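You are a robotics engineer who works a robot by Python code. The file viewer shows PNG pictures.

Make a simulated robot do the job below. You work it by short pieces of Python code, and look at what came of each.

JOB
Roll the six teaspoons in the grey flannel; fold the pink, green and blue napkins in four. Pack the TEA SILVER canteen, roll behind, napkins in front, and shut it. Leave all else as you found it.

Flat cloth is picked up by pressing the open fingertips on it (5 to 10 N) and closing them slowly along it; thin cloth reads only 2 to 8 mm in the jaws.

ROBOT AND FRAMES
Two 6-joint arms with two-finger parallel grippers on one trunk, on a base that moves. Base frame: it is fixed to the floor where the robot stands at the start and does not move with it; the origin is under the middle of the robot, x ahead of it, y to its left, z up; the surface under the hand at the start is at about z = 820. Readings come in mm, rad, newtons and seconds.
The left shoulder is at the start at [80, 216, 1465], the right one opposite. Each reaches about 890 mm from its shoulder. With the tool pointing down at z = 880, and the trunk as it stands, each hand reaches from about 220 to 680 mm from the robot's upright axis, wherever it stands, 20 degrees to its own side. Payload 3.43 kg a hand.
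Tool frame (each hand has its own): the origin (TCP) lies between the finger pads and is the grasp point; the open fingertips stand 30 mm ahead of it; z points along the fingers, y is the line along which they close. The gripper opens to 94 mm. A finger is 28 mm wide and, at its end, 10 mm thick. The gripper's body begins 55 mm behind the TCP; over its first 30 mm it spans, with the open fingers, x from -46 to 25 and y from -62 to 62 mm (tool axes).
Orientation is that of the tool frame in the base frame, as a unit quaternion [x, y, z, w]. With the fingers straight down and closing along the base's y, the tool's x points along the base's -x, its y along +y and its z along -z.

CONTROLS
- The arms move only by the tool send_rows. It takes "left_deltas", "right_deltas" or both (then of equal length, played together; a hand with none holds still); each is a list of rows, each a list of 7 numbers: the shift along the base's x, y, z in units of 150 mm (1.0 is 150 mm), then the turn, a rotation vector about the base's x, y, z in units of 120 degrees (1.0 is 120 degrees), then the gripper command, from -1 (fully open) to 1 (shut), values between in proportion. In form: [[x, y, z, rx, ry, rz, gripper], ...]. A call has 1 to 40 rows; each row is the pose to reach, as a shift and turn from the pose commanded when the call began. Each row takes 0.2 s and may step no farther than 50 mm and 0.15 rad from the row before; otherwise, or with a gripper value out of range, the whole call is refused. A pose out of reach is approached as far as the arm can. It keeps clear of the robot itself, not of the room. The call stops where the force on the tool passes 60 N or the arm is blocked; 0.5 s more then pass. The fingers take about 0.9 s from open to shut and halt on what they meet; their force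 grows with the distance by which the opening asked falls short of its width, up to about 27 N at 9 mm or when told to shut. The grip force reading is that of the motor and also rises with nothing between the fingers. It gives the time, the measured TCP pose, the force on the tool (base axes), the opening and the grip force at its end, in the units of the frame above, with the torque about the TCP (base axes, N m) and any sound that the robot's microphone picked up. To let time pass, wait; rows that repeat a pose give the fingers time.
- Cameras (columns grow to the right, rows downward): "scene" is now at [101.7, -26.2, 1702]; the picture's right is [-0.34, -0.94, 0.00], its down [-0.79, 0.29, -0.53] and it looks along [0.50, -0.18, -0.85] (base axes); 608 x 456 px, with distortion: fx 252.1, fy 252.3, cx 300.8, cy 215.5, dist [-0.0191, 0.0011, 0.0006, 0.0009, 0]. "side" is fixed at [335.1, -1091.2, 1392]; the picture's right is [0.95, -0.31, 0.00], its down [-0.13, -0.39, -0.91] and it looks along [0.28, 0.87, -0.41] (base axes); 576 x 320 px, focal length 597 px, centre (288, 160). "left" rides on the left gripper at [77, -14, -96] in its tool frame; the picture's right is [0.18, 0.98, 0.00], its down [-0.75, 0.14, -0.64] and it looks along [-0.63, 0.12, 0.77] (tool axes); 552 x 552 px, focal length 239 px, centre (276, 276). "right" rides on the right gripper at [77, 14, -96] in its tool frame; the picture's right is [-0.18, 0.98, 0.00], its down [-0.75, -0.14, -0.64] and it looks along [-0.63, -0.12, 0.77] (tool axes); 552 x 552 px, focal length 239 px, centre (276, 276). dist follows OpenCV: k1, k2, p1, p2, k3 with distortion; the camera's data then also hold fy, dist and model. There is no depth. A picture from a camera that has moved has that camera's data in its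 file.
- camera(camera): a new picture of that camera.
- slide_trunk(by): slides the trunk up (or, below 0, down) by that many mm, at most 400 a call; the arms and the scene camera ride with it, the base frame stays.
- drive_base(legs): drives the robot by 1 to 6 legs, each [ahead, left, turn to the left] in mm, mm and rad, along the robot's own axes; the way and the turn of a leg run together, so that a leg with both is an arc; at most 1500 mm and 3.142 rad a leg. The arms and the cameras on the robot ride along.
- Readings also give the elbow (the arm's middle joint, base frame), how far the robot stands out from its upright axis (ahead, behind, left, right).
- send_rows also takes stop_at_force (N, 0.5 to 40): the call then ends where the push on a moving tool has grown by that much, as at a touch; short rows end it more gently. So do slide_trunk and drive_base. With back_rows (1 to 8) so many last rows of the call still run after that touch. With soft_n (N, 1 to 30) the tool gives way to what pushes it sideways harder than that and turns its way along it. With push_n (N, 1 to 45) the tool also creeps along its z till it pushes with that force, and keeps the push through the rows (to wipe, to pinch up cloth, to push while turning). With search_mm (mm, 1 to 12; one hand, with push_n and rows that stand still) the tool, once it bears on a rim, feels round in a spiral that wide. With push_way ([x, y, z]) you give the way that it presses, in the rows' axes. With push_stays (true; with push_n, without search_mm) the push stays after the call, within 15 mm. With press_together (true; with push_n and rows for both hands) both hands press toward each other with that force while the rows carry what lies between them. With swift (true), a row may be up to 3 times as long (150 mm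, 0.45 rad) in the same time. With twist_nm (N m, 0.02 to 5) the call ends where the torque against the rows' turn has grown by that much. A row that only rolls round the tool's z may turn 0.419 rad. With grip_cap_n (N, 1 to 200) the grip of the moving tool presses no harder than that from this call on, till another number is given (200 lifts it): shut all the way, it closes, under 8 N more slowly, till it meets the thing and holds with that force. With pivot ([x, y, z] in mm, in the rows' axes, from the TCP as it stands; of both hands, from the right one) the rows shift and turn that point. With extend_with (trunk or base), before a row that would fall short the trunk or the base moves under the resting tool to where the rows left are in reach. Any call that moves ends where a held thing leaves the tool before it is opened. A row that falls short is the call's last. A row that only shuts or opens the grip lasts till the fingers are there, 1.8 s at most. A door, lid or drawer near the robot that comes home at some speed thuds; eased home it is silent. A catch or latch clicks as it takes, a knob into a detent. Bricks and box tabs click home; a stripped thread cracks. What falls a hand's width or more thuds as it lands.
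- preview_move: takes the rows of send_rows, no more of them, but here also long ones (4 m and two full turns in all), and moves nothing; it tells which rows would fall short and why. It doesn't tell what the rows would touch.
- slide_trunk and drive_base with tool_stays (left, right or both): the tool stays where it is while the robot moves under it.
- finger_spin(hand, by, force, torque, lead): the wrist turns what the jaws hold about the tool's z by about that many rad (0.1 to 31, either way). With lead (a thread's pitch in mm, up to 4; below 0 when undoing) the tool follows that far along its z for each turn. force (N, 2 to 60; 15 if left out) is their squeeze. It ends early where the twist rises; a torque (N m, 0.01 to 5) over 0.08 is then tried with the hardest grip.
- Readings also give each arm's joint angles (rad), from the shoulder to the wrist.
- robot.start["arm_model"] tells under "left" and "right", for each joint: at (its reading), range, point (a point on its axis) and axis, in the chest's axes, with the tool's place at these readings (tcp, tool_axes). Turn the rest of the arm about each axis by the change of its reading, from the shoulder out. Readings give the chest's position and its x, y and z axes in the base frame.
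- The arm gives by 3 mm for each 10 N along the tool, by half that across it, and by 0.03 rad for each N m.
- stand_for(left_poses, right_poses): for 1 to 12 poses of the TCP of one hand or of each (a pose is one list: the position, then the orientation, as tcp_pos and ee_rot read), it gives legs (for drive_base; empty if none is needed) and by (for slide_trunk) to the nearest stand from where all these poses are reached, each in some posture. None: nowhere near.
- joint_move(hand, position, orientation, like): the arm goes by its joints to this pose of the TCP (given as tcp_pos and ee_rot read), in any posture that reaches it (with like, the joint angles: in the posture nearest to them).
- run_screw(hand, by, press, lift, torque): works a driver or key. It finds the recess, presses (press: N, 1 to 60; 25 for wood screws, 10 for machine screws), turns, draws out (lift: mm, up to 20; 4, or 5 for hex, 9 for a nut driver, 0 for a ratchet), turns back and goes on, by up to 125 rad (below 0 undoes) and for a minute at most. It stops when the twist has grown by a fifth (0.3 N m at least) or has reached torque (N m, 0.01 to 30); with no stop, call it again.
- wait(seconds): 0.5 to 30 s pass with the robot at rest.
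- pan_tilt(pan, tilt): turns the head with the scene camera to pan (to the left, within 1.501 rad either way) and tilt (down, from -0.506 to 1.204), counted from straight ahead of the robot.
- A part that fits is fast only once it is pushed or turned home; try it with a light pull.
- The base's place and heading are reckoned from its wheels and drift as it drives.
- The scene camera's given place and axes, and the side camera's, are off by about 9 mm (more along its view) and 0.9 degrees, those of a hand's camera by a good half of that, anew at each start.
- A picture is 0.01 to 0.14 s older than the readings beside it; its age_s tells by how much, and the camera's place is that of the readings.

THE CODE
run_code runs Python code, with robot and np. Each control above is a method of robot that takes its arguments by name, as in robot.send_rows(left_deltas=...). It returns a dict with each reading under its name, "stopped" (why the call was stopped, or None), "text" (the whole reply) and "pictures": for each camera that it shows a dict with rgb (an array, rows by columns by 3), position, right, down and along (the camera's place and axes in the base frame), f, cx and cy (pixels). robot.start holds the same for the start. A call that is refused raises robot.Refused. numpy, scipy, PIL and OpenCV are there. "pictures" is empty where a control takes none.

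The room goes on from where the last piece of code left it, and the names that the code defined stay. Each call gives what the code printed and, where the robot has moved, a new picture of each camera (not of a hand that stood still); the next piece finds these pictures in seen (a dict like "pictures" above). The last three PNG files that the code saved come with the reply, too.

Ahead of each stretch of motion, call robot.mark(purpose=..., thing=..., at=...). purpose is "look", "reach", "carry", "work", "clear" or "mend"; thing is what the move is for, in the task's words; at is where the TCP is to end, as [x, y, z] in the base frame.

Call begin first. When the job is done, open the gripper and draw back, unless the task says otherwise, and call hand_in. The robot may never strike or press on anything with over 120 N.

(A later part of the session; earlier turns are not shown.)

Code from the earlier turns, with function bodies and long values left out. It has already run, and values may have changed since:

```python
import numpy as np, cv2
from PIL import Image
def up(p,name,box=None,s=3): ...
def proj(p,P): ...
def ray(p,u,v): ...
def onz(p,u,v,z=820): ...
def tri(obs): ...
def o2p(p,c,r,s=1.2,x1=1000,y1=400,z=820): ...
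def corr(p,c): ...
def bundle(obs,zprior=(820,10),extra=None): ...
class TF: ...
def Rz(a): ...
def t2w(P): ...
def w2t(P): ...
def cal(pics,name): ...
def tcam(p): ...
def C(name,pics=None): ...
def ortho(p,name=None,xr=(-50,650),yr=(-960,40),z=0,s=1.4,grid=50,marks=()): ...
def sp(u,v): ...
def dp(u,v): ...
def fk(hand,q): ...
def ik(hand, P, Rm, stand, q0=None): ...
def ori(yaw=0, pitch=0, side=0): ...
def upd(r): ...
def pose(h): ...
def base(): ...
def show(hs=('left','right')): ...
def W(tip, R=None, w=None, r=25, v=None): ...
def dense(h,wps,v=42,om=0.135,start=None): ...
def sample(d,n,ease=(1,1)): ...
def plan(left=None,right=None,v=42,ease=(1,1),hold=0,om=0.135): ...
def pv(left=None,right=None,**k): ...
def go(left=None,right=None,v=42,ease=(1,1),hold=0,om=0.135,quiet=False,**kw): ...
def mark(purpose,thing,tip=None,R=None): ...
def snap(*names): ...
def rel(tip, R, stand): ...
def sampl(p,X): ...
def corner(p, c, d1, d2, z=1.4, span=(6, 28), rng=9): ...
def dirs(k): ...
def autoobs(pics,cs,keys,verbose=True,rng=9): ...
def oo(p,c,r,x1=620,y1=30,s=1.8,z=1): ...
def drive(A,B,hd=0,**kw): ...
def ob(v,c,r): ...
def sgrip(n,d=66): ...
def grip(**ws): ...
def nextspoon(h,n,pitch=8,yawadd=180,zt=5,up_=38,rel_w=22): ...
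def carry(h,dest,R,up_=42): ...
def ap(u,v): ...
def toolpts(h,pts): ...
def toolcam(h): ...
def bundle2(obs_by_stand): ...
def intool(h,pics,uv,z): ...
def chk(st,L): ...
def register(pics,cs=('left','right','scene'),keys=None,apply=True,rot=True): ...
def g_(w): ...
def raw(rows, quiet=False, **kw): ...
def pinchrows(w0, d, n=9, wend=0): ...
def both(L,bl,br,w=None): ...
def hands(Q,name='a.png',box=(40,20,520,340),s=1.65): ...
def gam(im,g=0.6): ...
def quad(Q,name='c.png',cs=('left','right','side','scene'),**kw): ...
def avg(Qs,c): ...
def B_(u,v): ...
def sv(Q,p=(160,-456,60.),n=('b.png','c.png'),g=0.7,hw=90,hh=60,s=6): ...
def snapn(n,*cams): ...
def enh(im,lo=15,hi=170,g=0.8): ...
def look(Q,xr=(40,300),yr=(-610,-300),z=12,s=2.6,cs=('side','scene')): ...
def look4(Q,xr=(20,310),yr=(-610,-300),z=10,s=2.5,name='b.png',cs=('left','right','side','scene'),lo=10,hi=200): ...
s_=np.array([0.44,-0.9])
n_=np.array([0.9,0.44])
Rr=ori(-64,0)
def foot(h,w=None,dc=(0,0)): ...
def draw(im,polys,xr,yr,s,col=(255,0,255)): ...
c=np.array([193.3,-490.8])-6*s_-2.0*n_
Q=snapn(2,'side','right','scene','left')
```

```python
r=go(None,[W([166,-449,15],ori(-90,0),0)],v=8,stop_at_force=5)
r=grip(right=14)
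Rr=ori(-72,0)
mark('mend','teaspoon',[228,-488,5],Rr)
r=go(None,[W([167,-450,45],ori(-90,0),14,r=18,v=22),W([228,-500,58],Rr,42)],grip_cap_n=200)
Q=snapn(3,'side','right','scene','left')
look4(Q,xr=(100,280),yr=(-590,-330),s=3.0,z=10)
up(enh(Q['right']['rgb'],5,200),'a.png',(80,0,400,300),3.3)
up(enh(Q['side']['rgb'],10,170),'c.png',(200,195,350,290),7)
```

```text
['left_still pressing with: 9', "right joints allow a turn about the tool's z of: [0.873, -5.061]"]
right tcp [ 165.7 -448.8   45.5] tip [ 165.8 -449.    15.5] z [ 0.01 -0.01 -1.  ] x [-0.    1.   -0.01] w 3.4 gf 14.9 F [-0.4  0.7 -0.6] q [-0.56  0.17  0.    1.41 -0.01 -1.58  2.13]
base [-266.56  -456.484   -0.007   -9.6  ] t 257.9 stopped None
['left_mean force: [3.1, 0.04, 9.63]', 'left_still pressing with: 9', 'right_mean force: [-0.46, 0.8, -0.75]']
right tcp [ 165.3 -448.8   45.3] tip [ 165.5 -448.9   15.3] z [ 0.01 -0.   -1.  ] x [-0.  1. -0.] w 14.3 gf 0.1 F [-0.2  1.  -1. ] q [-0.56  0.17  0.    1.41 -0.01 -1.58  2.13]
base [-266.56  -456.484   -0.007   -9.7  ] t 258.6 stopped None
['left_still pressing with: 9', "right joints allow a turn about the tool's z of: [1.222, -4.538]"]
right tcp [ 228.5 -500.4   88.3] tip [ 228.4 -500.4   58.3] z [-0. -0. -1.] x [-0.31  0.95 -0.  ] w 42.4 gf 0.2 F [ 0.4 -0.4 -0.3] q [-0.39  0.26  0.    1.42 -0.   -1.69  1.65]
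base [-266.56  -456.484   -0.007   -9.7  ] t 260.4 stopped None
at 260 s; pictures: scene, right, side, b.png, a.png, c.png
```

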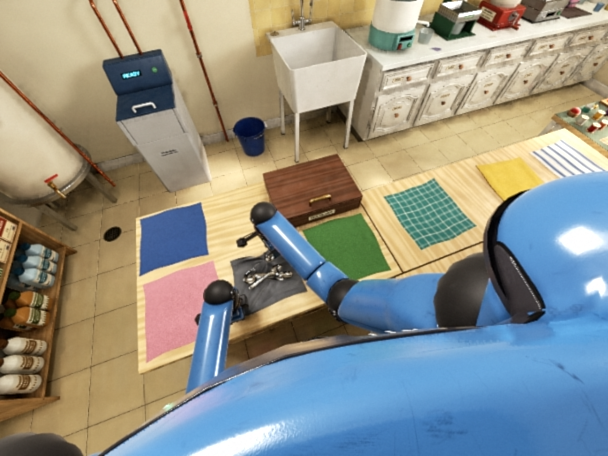

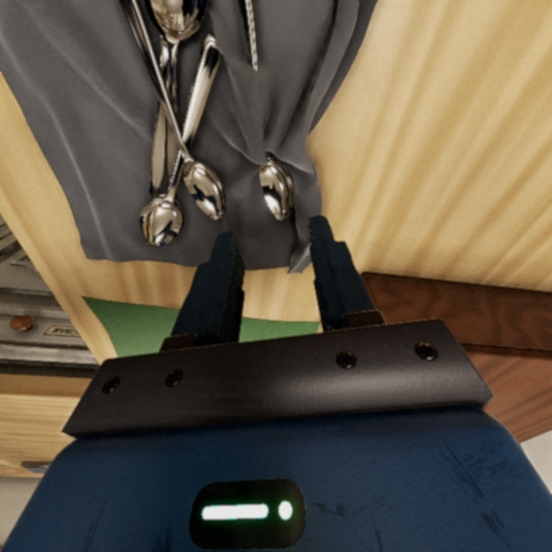

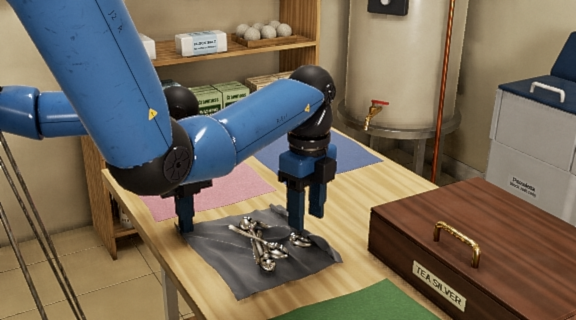

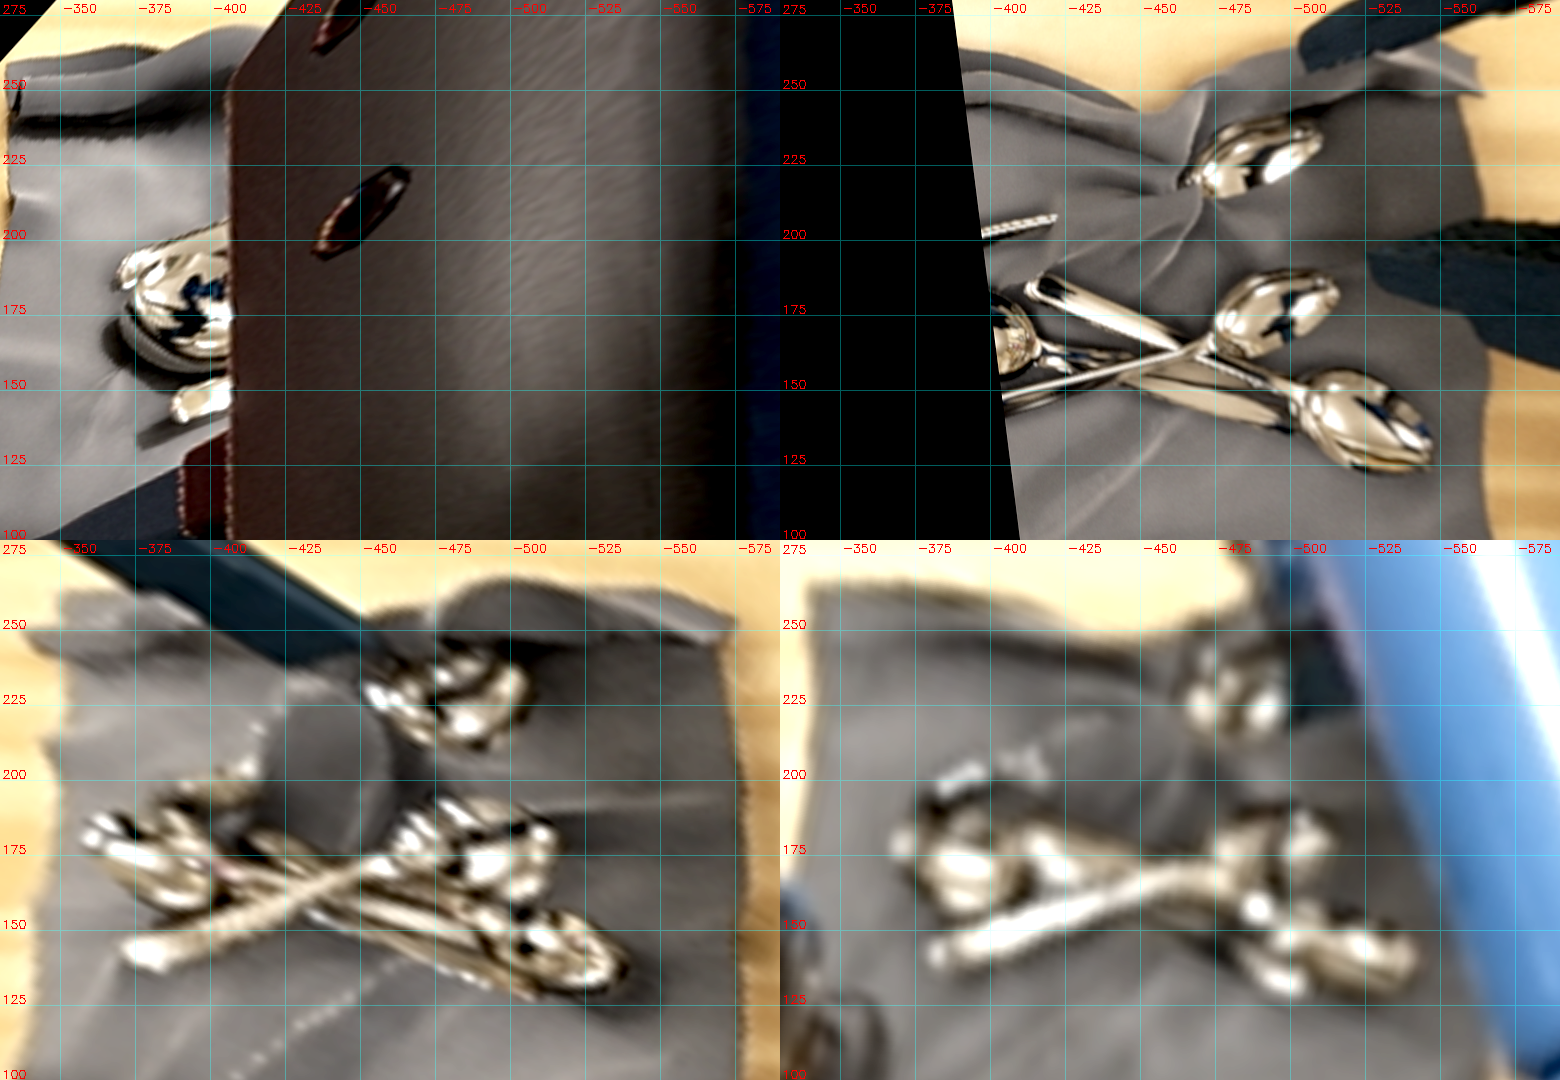

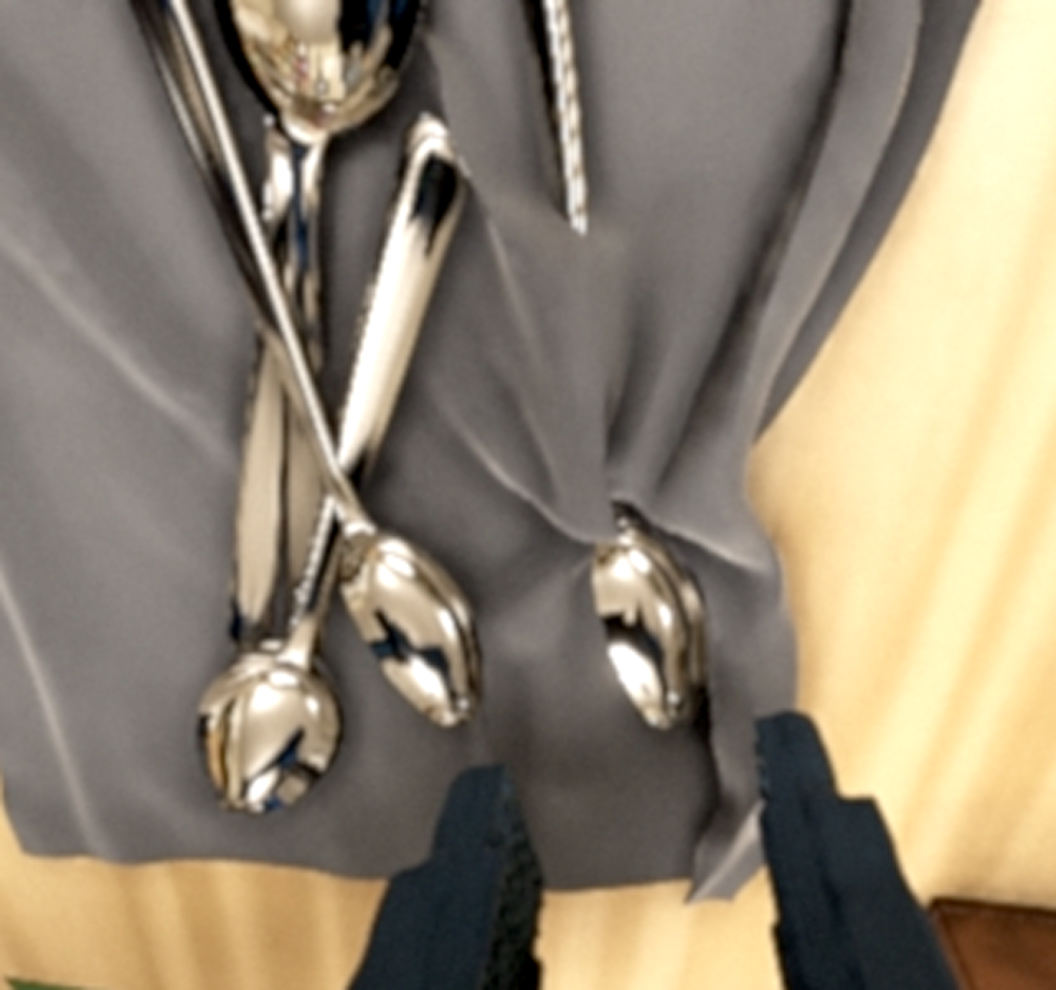

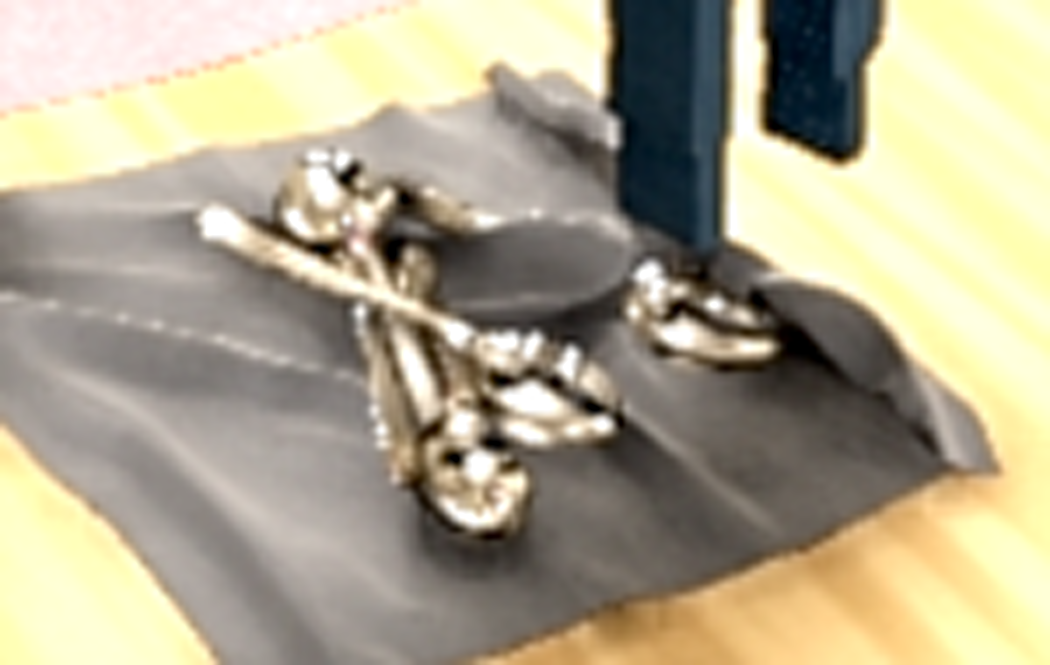

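```python
cr=C('right',Q);cd=C('side',Q)
print('tip',tri([(cr,80+668/3.3,728/3.3),(cd,200+778/7,195+350/7)]))
print('neck',tri([(cr,80+622/3.3,525/3.3),(cd,200+645/7,195+272/7)]))
print('far rim',tri([(cr,80+705/3.3,630/3.3),(cd,200+725/7,195+268/7)]))
Rl=ori(-90,0,-15);Rr=ori(-70,0)
mark('mend','grey flannel',[224,-356,5],Rl)
Wl=[W([76,-334,45],ori(-90,0,-5),0,r=25),W([222,-354,45],Rl,0,r=22),W([224,-356,7],Rl,0,v=18)]
Wr=[W([228,-492,34],Rr,31)]
r=pv(Wl,Wr)
r=go(Wl,Wr)
r=raw({'left':[(0,0,-1,0),(0,0,-1.5,0),(0,0,-1.5,0)]},push_n=11,push_stays=True)
Q=snapn(2,'side','right','left')
xr=(170,280);yr=(-550,-410);s=5.5
ims=[draw(enh(ortho(C('right',Q),None,xr,yr,z,s,25),5,200).copy(),foot('right'),xr,yr,s) for z in(8,20)]
Image.fromarray(np.hstack(ims)).save('b.png')
up(enh(Q['right']['rgb'],5,200),'a.png',(130,20,420,300),3.5)
up(enh(Q['side']['rgb'],10,170),'c.png',(200,195,350,290),7)
```

```text
tip (array([ 234.171, -508.442,   13.663]), [array([-0.6, -0.4]), array([ 0.3, -0.1])])
neck (array([ 219.968, -465.218,   17.223]), [array([1.1, 0.9]), array([-0.5,  0.1])])
far rim (array([ 236.879, -480.755,   22.133]), [array([-1.8, -1.3]), array([ 0.8, -0.2])])
8 rows: every row is in reach
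["left joints allow a turn about the tool's z of: [1.571, -4.363]", "right joints allow a turn about the tool's z of: [1.396, -4.538]"]
left tcp [ 222.5 -347.4   34.2] tip [ 222.4 -355.1    5.2] z [-0.   -0.26 -0.97] x [ 0.    0.97 -0.26] w 0.0 gf 19.0 F [-0.3 -0.9  5.5] q [-0.14  0.17  0.    1.35  0.26 -1.49 -1.45]
right tcp [ 227.7 -491.7   64.3] tip [ 227.6 -491.6   34.3] z [-0.  0. -1.] x [-0.34  0.94  0.  ] w 32.5 gf 0.0 F [1.1 1.1 0.6] q [-0.4   0.27  0.    1.34  0.   -1.6   1.62]
base [-266.657 -456.463   -0.007   -9.5  ] t 262.4 stopped None
['left_still pressing with: 11']
left tcp [ 222.9 -347.7   34.1] tip [ 222.8 -355.4    5.1] z [-0.   -0.26 -0.97] x [ 0.01  0.97 -0.26] w 0.0 gf 18.8 F [-1.5 -1.8 10.5] q [-0.14  0.17  0.    1.35  0.26 -1.49 -1.45]
base [-266.56  -456.484   -0.007   -9.6  ] t 263.1 stopped None
at 263 s; pictures: scene, right, left, side, b.png, a.png, c.png
```

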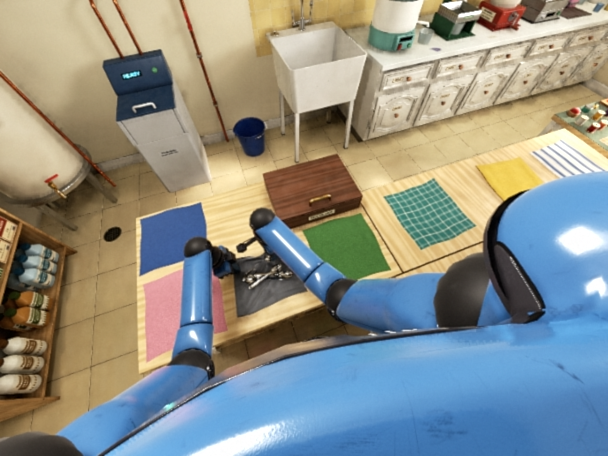

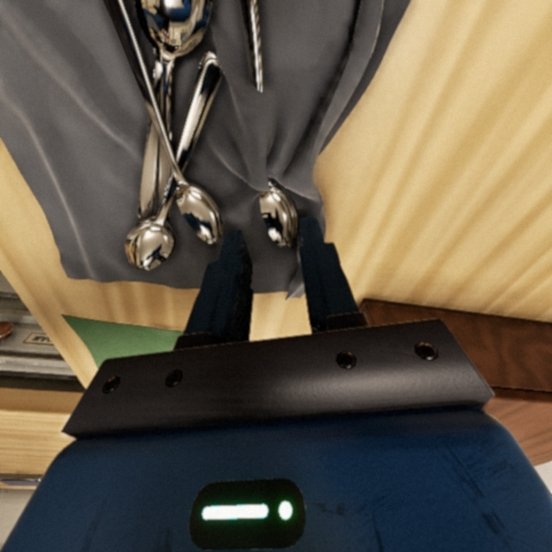

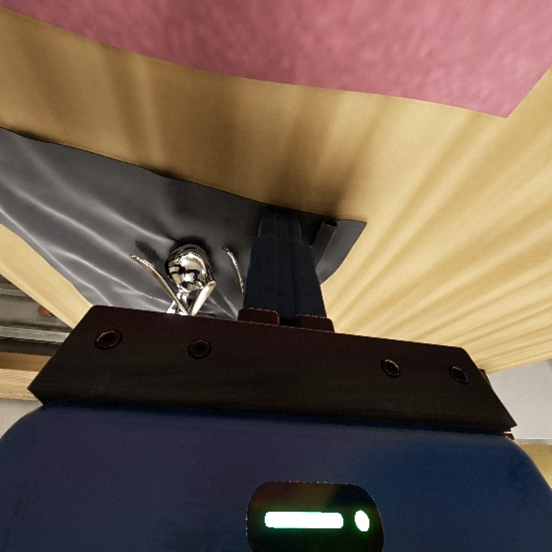

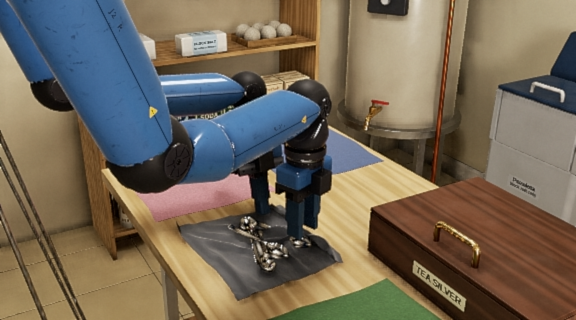

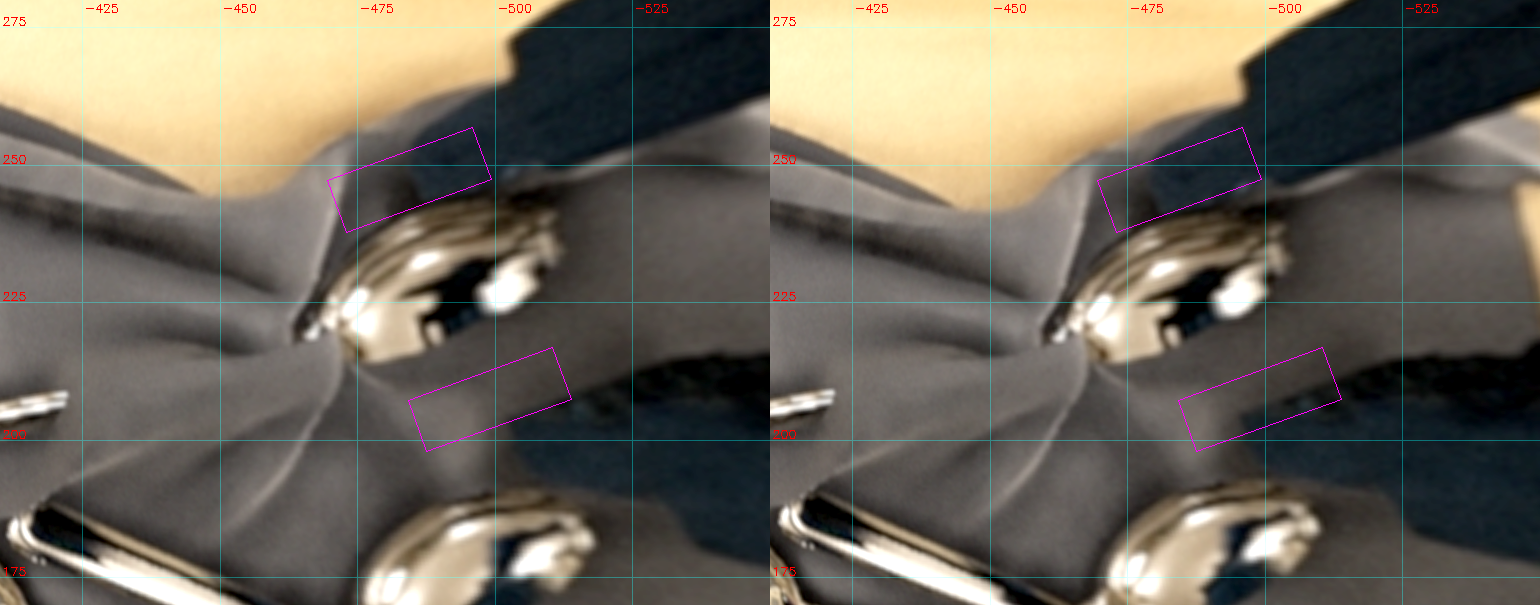

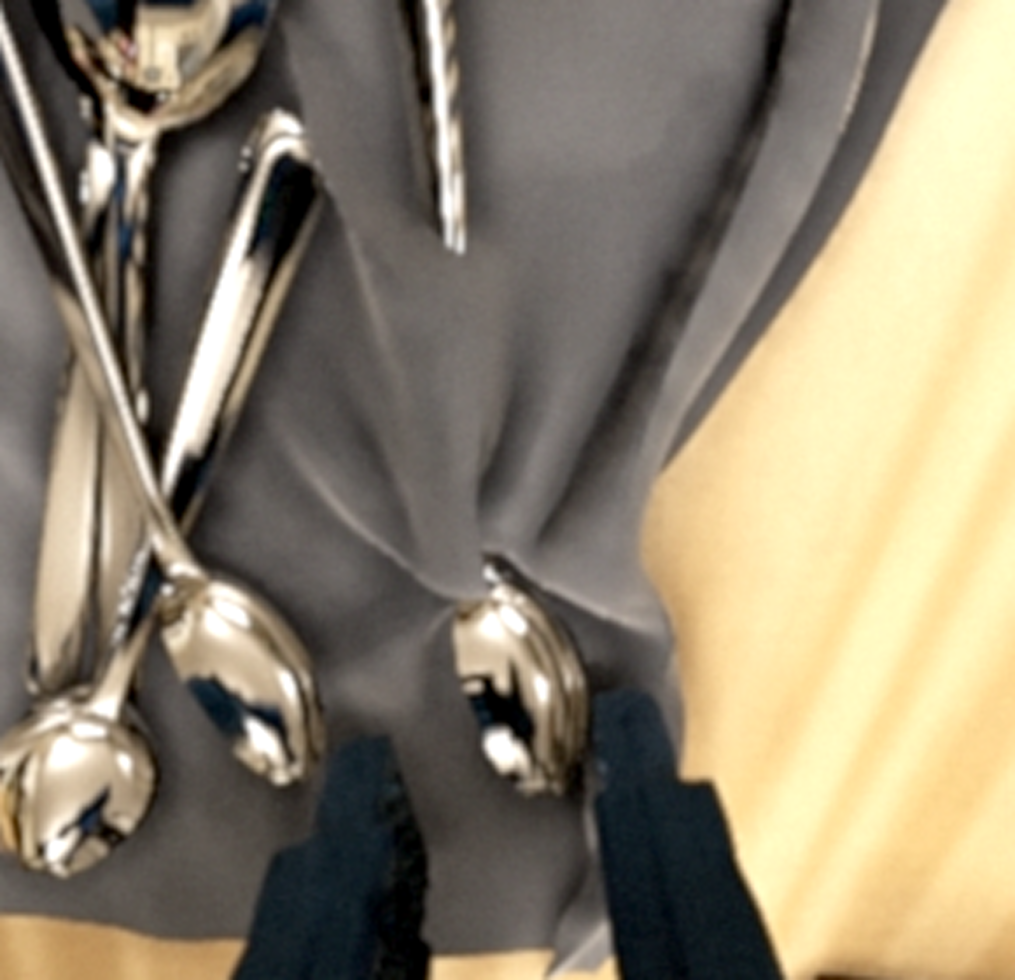

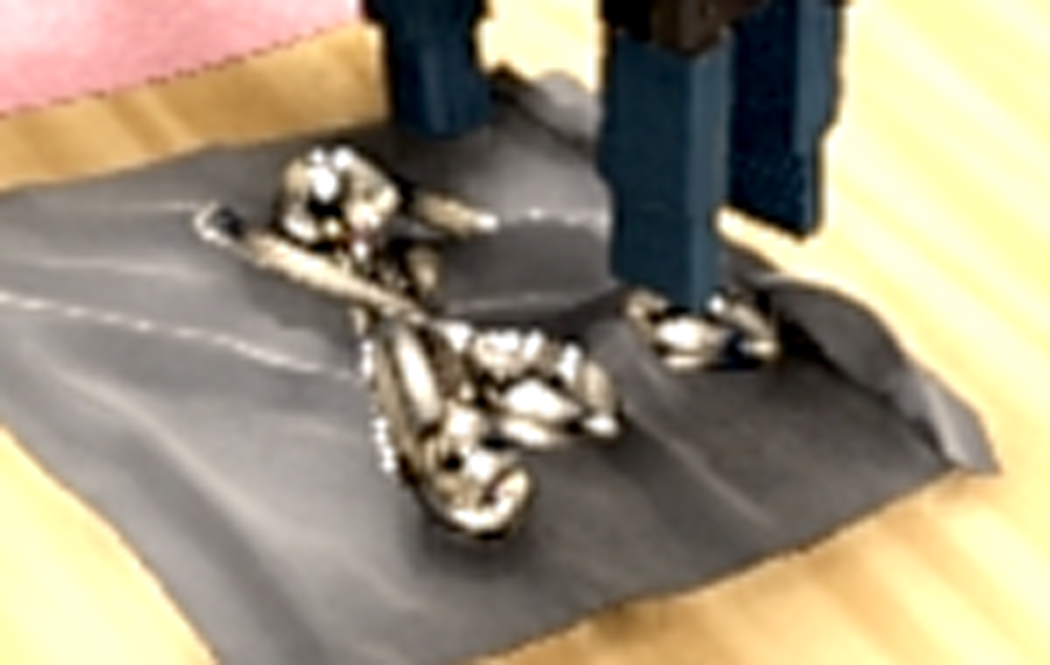

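```python
mark('mend','teaspoon',[228,-491,6.5],Rr)
r=go(None,[W([228,-491,6.5],Rr,32)],v=14,quiet=True)
r=grip(right=0)
Q=snapn(2,'side','right','left')
up(enh(Q['right']['rgb'],5,200),'a.png',(130,20,420,300),3.5)
up(enh(Q['side']['rgb'],10,170),'c.png',(200,195,350,290),7)
```

```text
['left_still pressing with: 11', "right joints allow a turn about the tool's z of: [1.396, -4.538]"]
['left_mean force: [-0.68, -1.13, 10.24]', 'left_still pressing with: 11', 'right_mean force: [0.48, -0.68, 3.25]']
right tcp [ 228.2 -490.1   41.3] tip [ 228.3 -490.3   11.3] z [ 0.   -0.01 -1.  ] x [-0.34  0.94 -0.01] w 6.8 gf 26.8 F [-1.8 -1.9 10.2] q [-0.41  0.29  0.    1.23 -0.   -1.52  1.62]
base [-266.56  -456.484   -0.007   -9.5  ] t 266.2 stopped None
at 266 s; pictures: scene, right, side, a.png, c.png
```

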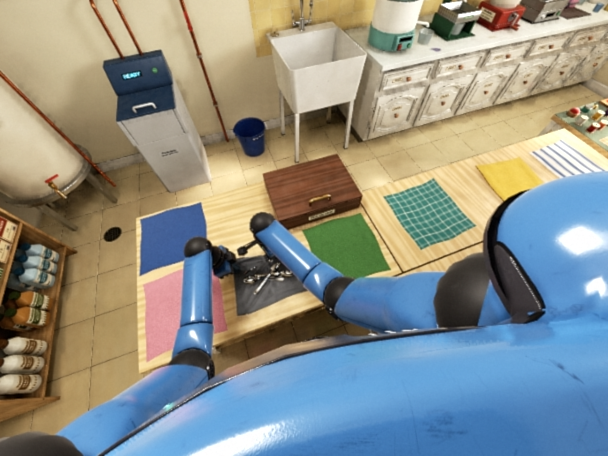

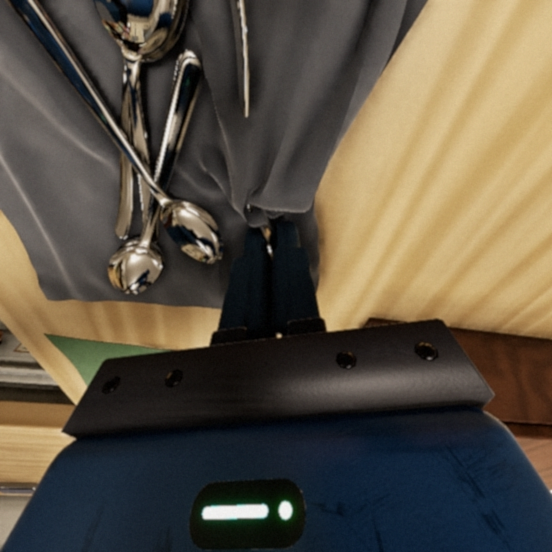

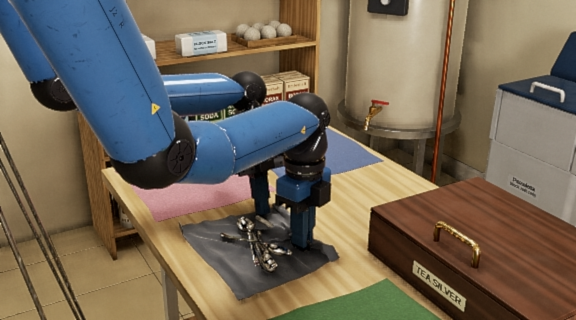

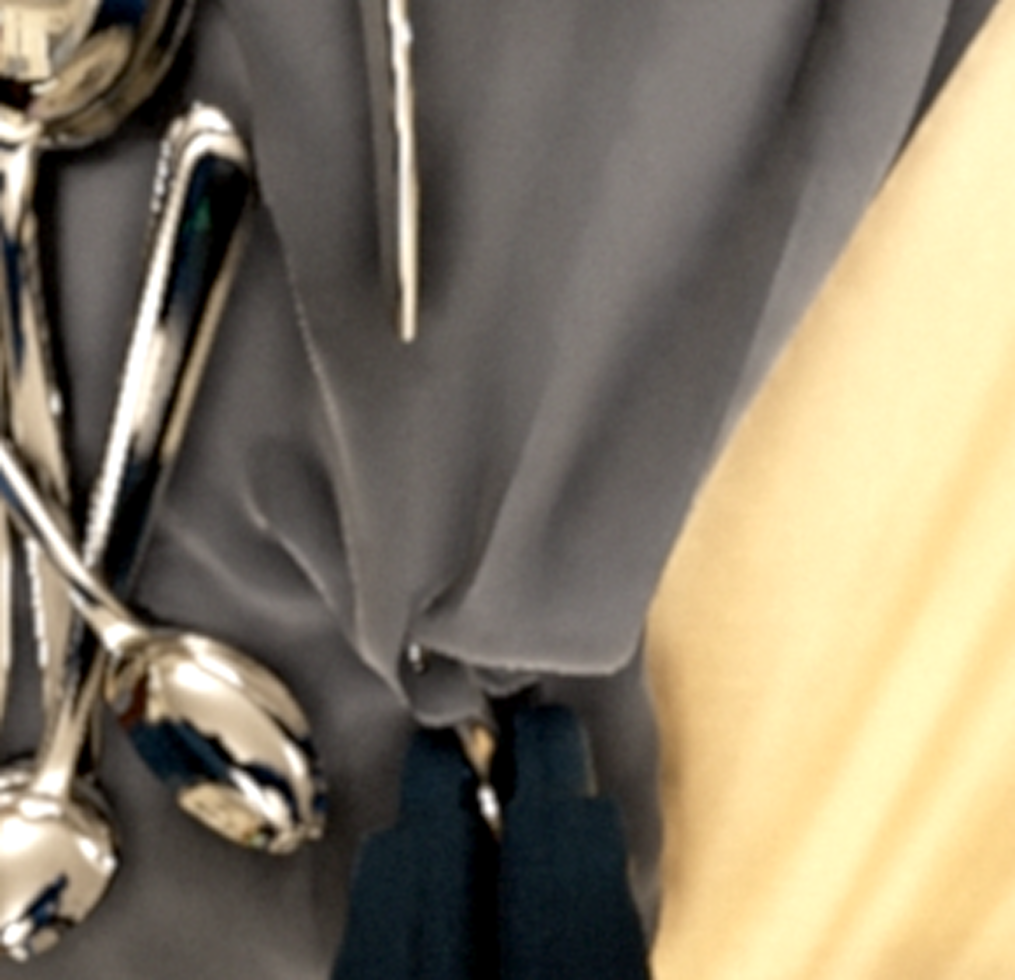

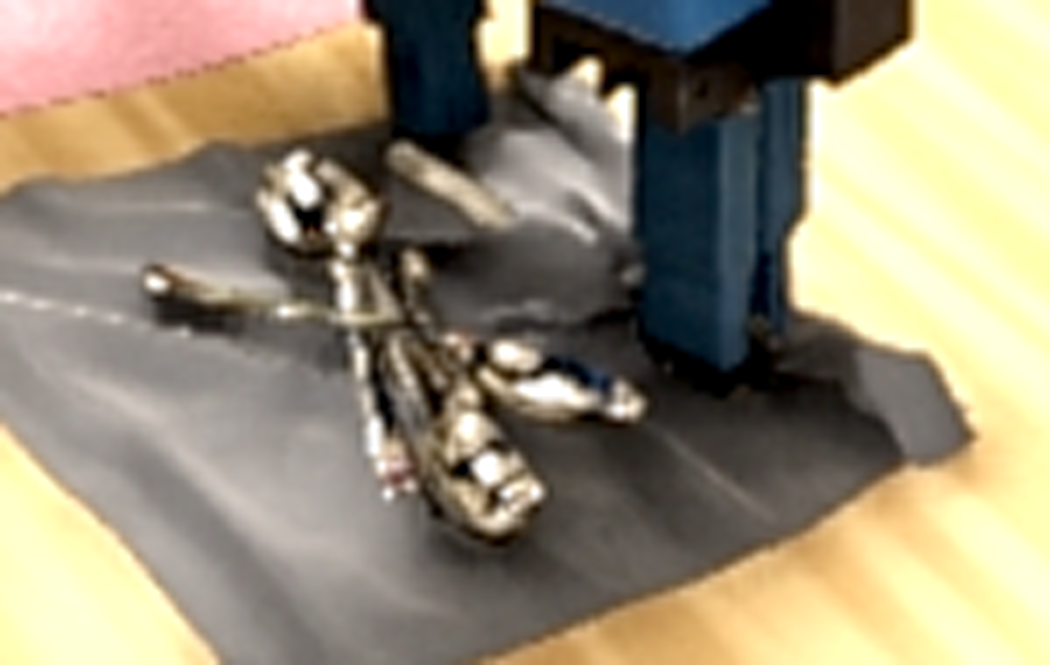

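```python
mark('mend','teaspoon',[262,-585,26],Rr)
r=go(None,[W([230,-495,20],Rr,0)],v=10,quiet=True)
r=go(None,[W([243,-532,22],Rr,0)],v=10,stop_at_force=9)
show(('left',))
Q=snapn(2,'side','right','left')
up(enh(Q['right']['rgb'],5,200),'a.png',(100,0,420,300),3.3)
up(enh(Q['side']['rgb'],10,170),'c.png',(200,195,360,290),7)
```

```text
['left_still pressing with: 11', "right joints allow a turn about the tool's z of: [1.396, -4.538]"]
['left_still pressing with: 11', "right joints allow a turn about the tool's z of: [1.396, -4.538]"]
right tcp [ 243.5 -532.1   51.9] tip [ 243.5 -531.8   21.9] z [-0.    0.01 -1.  ] x [-0.34  0.94  0.01] w 6.5 gf 26.7 F [-0.  -0.1 -1.4] q [-0.3   0.28  0.    1.28  0.01 -1.56  1.53]
base [-266.56  -456.484   -0.007   -9.7  ] t 270.0 stopped None
left tcp [ 223.3 -348.9   34. ] tip [ 223.3 -356.7    5. ] z [-0.   -0.26 -0.97] x [ 0.01  0.97 -0.26] w 0.0 gf 19.5 F [-1.6 -1.3 11.5] q [-0.14  0.17  0.    1.35  0.26 -1.49 -1.45]
base [-266.56  -456.484   -0.007   -9.7  ] t 270.0 stopped None
at 270 s; pictures: scene, right, side, a.png, c.png
```

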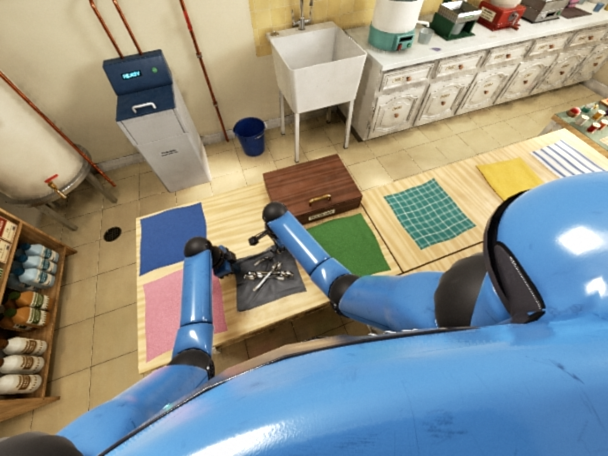

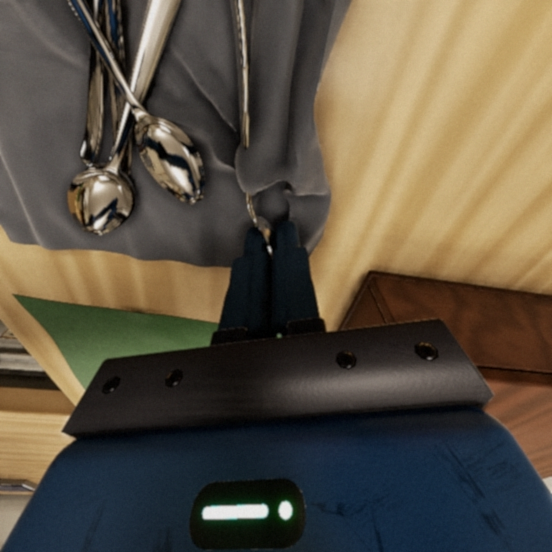

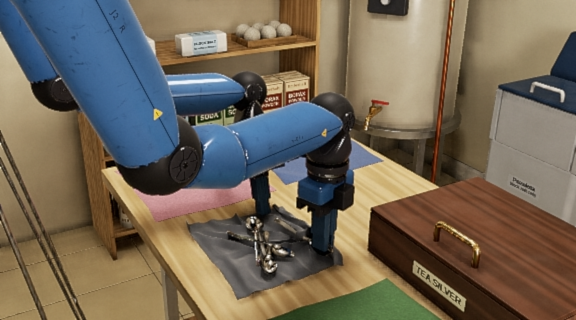

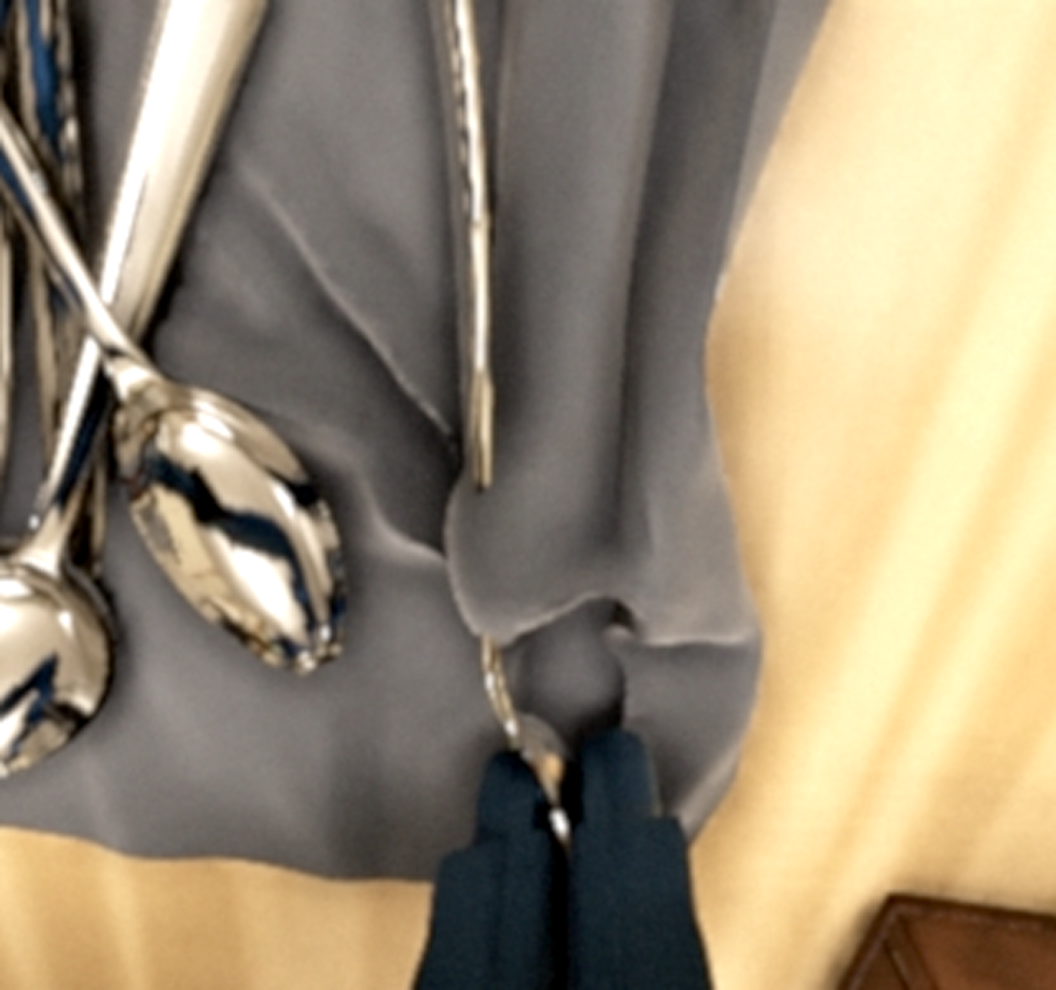

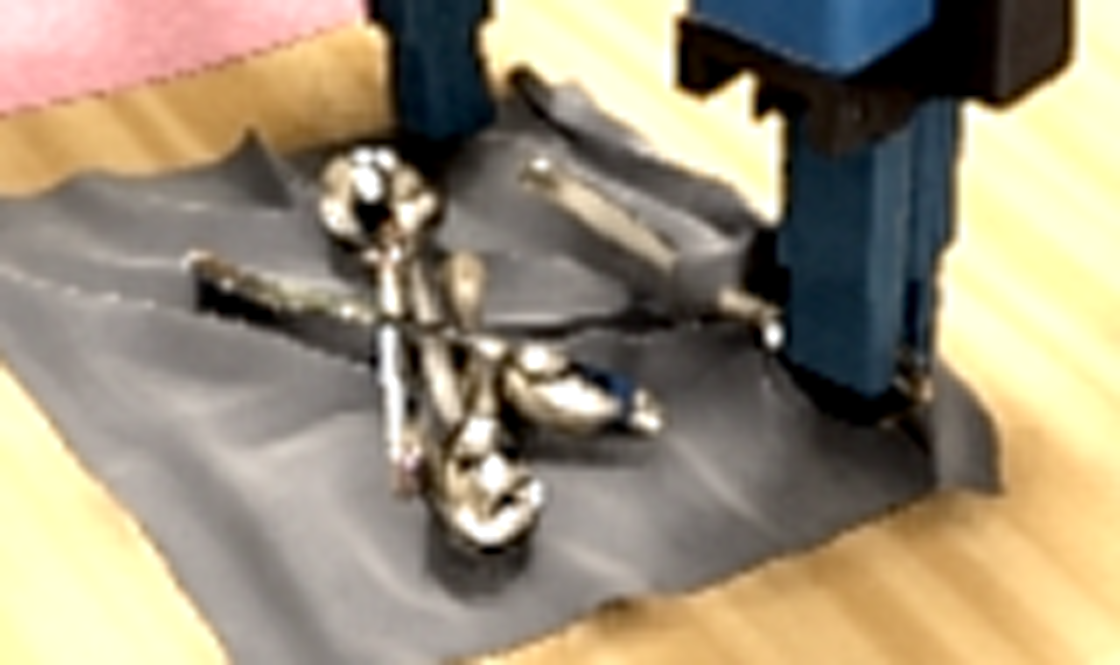

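```python
r=go(None,[W([268,-610,27],Rr,0)],v=14,stop_at_force=10)
show(('left',))
Q=snapn(2,'side','right','left','scene')
up(enh(Q['right']['rgb'],5,200),'a.png',(60,0,420,300),3)
up(enh(Q['side']['rgb'],10,170),'c.png',(190,195,380,300),6)
```

```text
['left_still pressing with: 11', "right joints allow a turn about the tool's z of: [1.571, -4.363]"]
right tcp [ 268.1 -610.4   56.7] tip [ 267.9 -610.2   26.7] z [-0.  0. -1.] x [-0.34  0.94  0.01] w 6.5 gf 26.4 F [-0.1 -0.3 -0.6] q [-0.13  0.3   0.    1.27  0.   -1.57  1.35]
base [-266.56  -456.484   -0.007   -9.7  ] t 273.7 stopped None
left tcp [ 223.3 -348.9   34. ] tip [ 223.3 -356.6    5. ] z [-0.   -0.26 -0.97] x [ 0.01  0.97 -0.26] w 0.0 gf 19.2 F [-1.6 -1.1 11.4] q [-0.14  0.17  0.    1.35  0.26 -1.49 -1.45]
base [-266.56  -456.484   -0.007   -9.7  ] t 273.7 stopped None
at 274 s; pictures: scene, right, side, a.png, c.png
```

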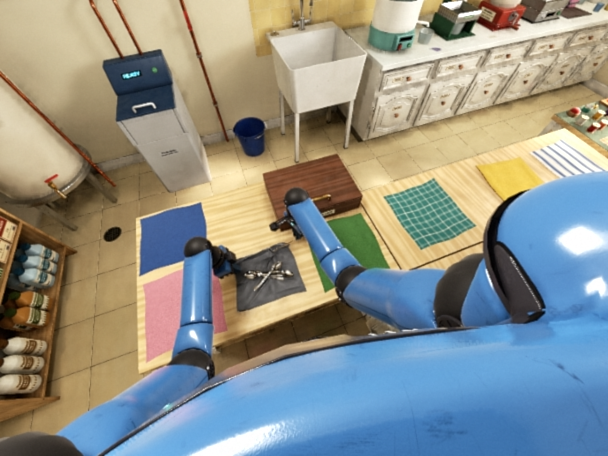

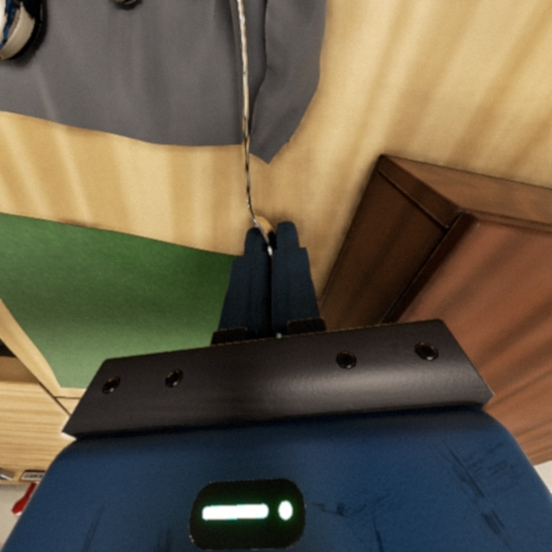

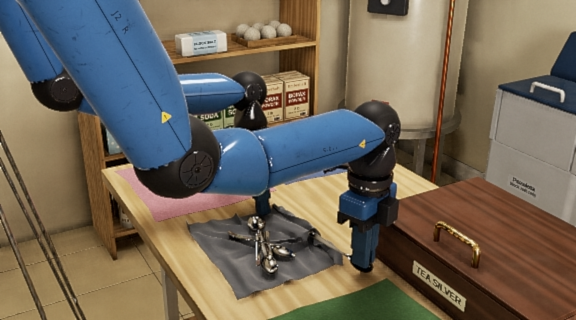

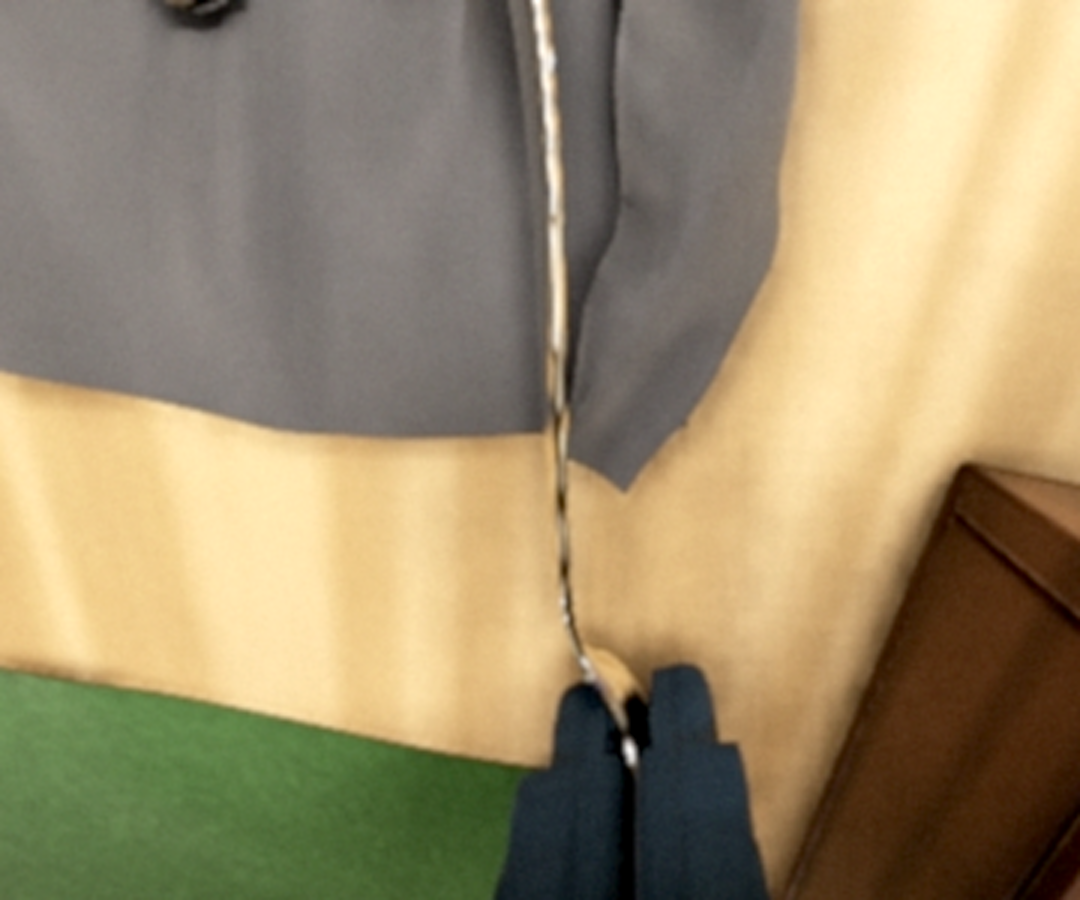

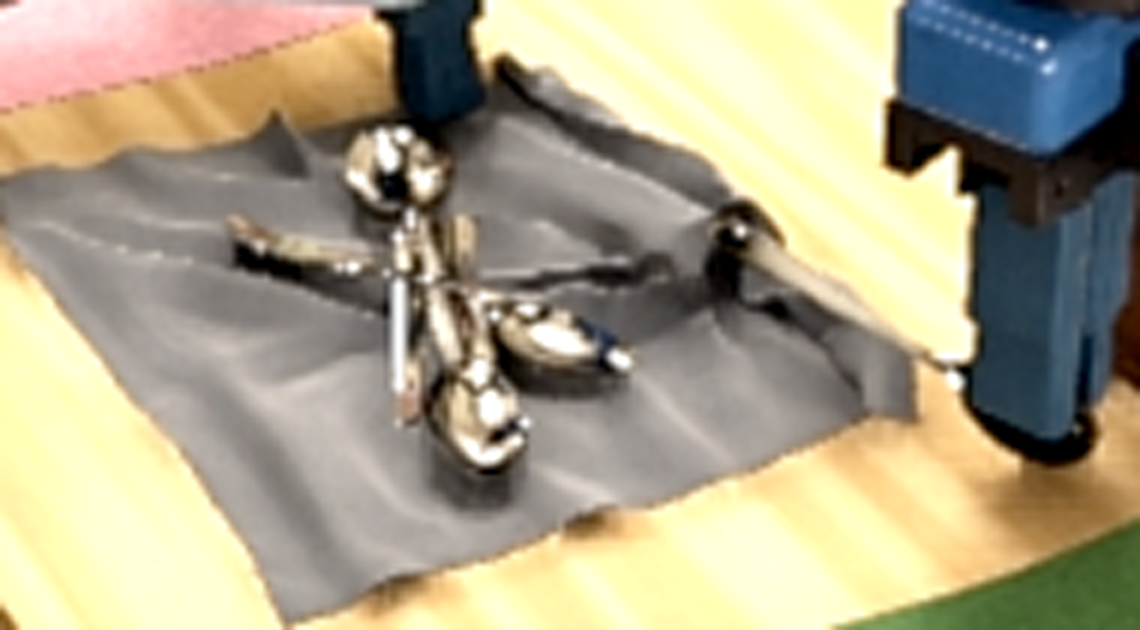

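```python
Rr=ori(84,20)
mark('mend','teaspoon',[190,-395,60],Rr)
Wl=[W([222,-345,50],ori(-90,0,-12),10,r=30),W([180,-225,85],ori(-90,0,-20),70)]
Wr=[W([260,-600,62],ori(-60,0),0,r=25,v=25),W([185,-490,75],ori(12,8),0,r=60),W([186,-402,62],Rr,0)]
r=pv(Wl,Wr)
Q=snapn(3,'side','scene')
look(Q,xr=(40,290),yr=(-600,-310),z=8,s=2.8)
```

```text
22 rows: every row is in reach
at 274 s; pictures: scene, side, b.png
```

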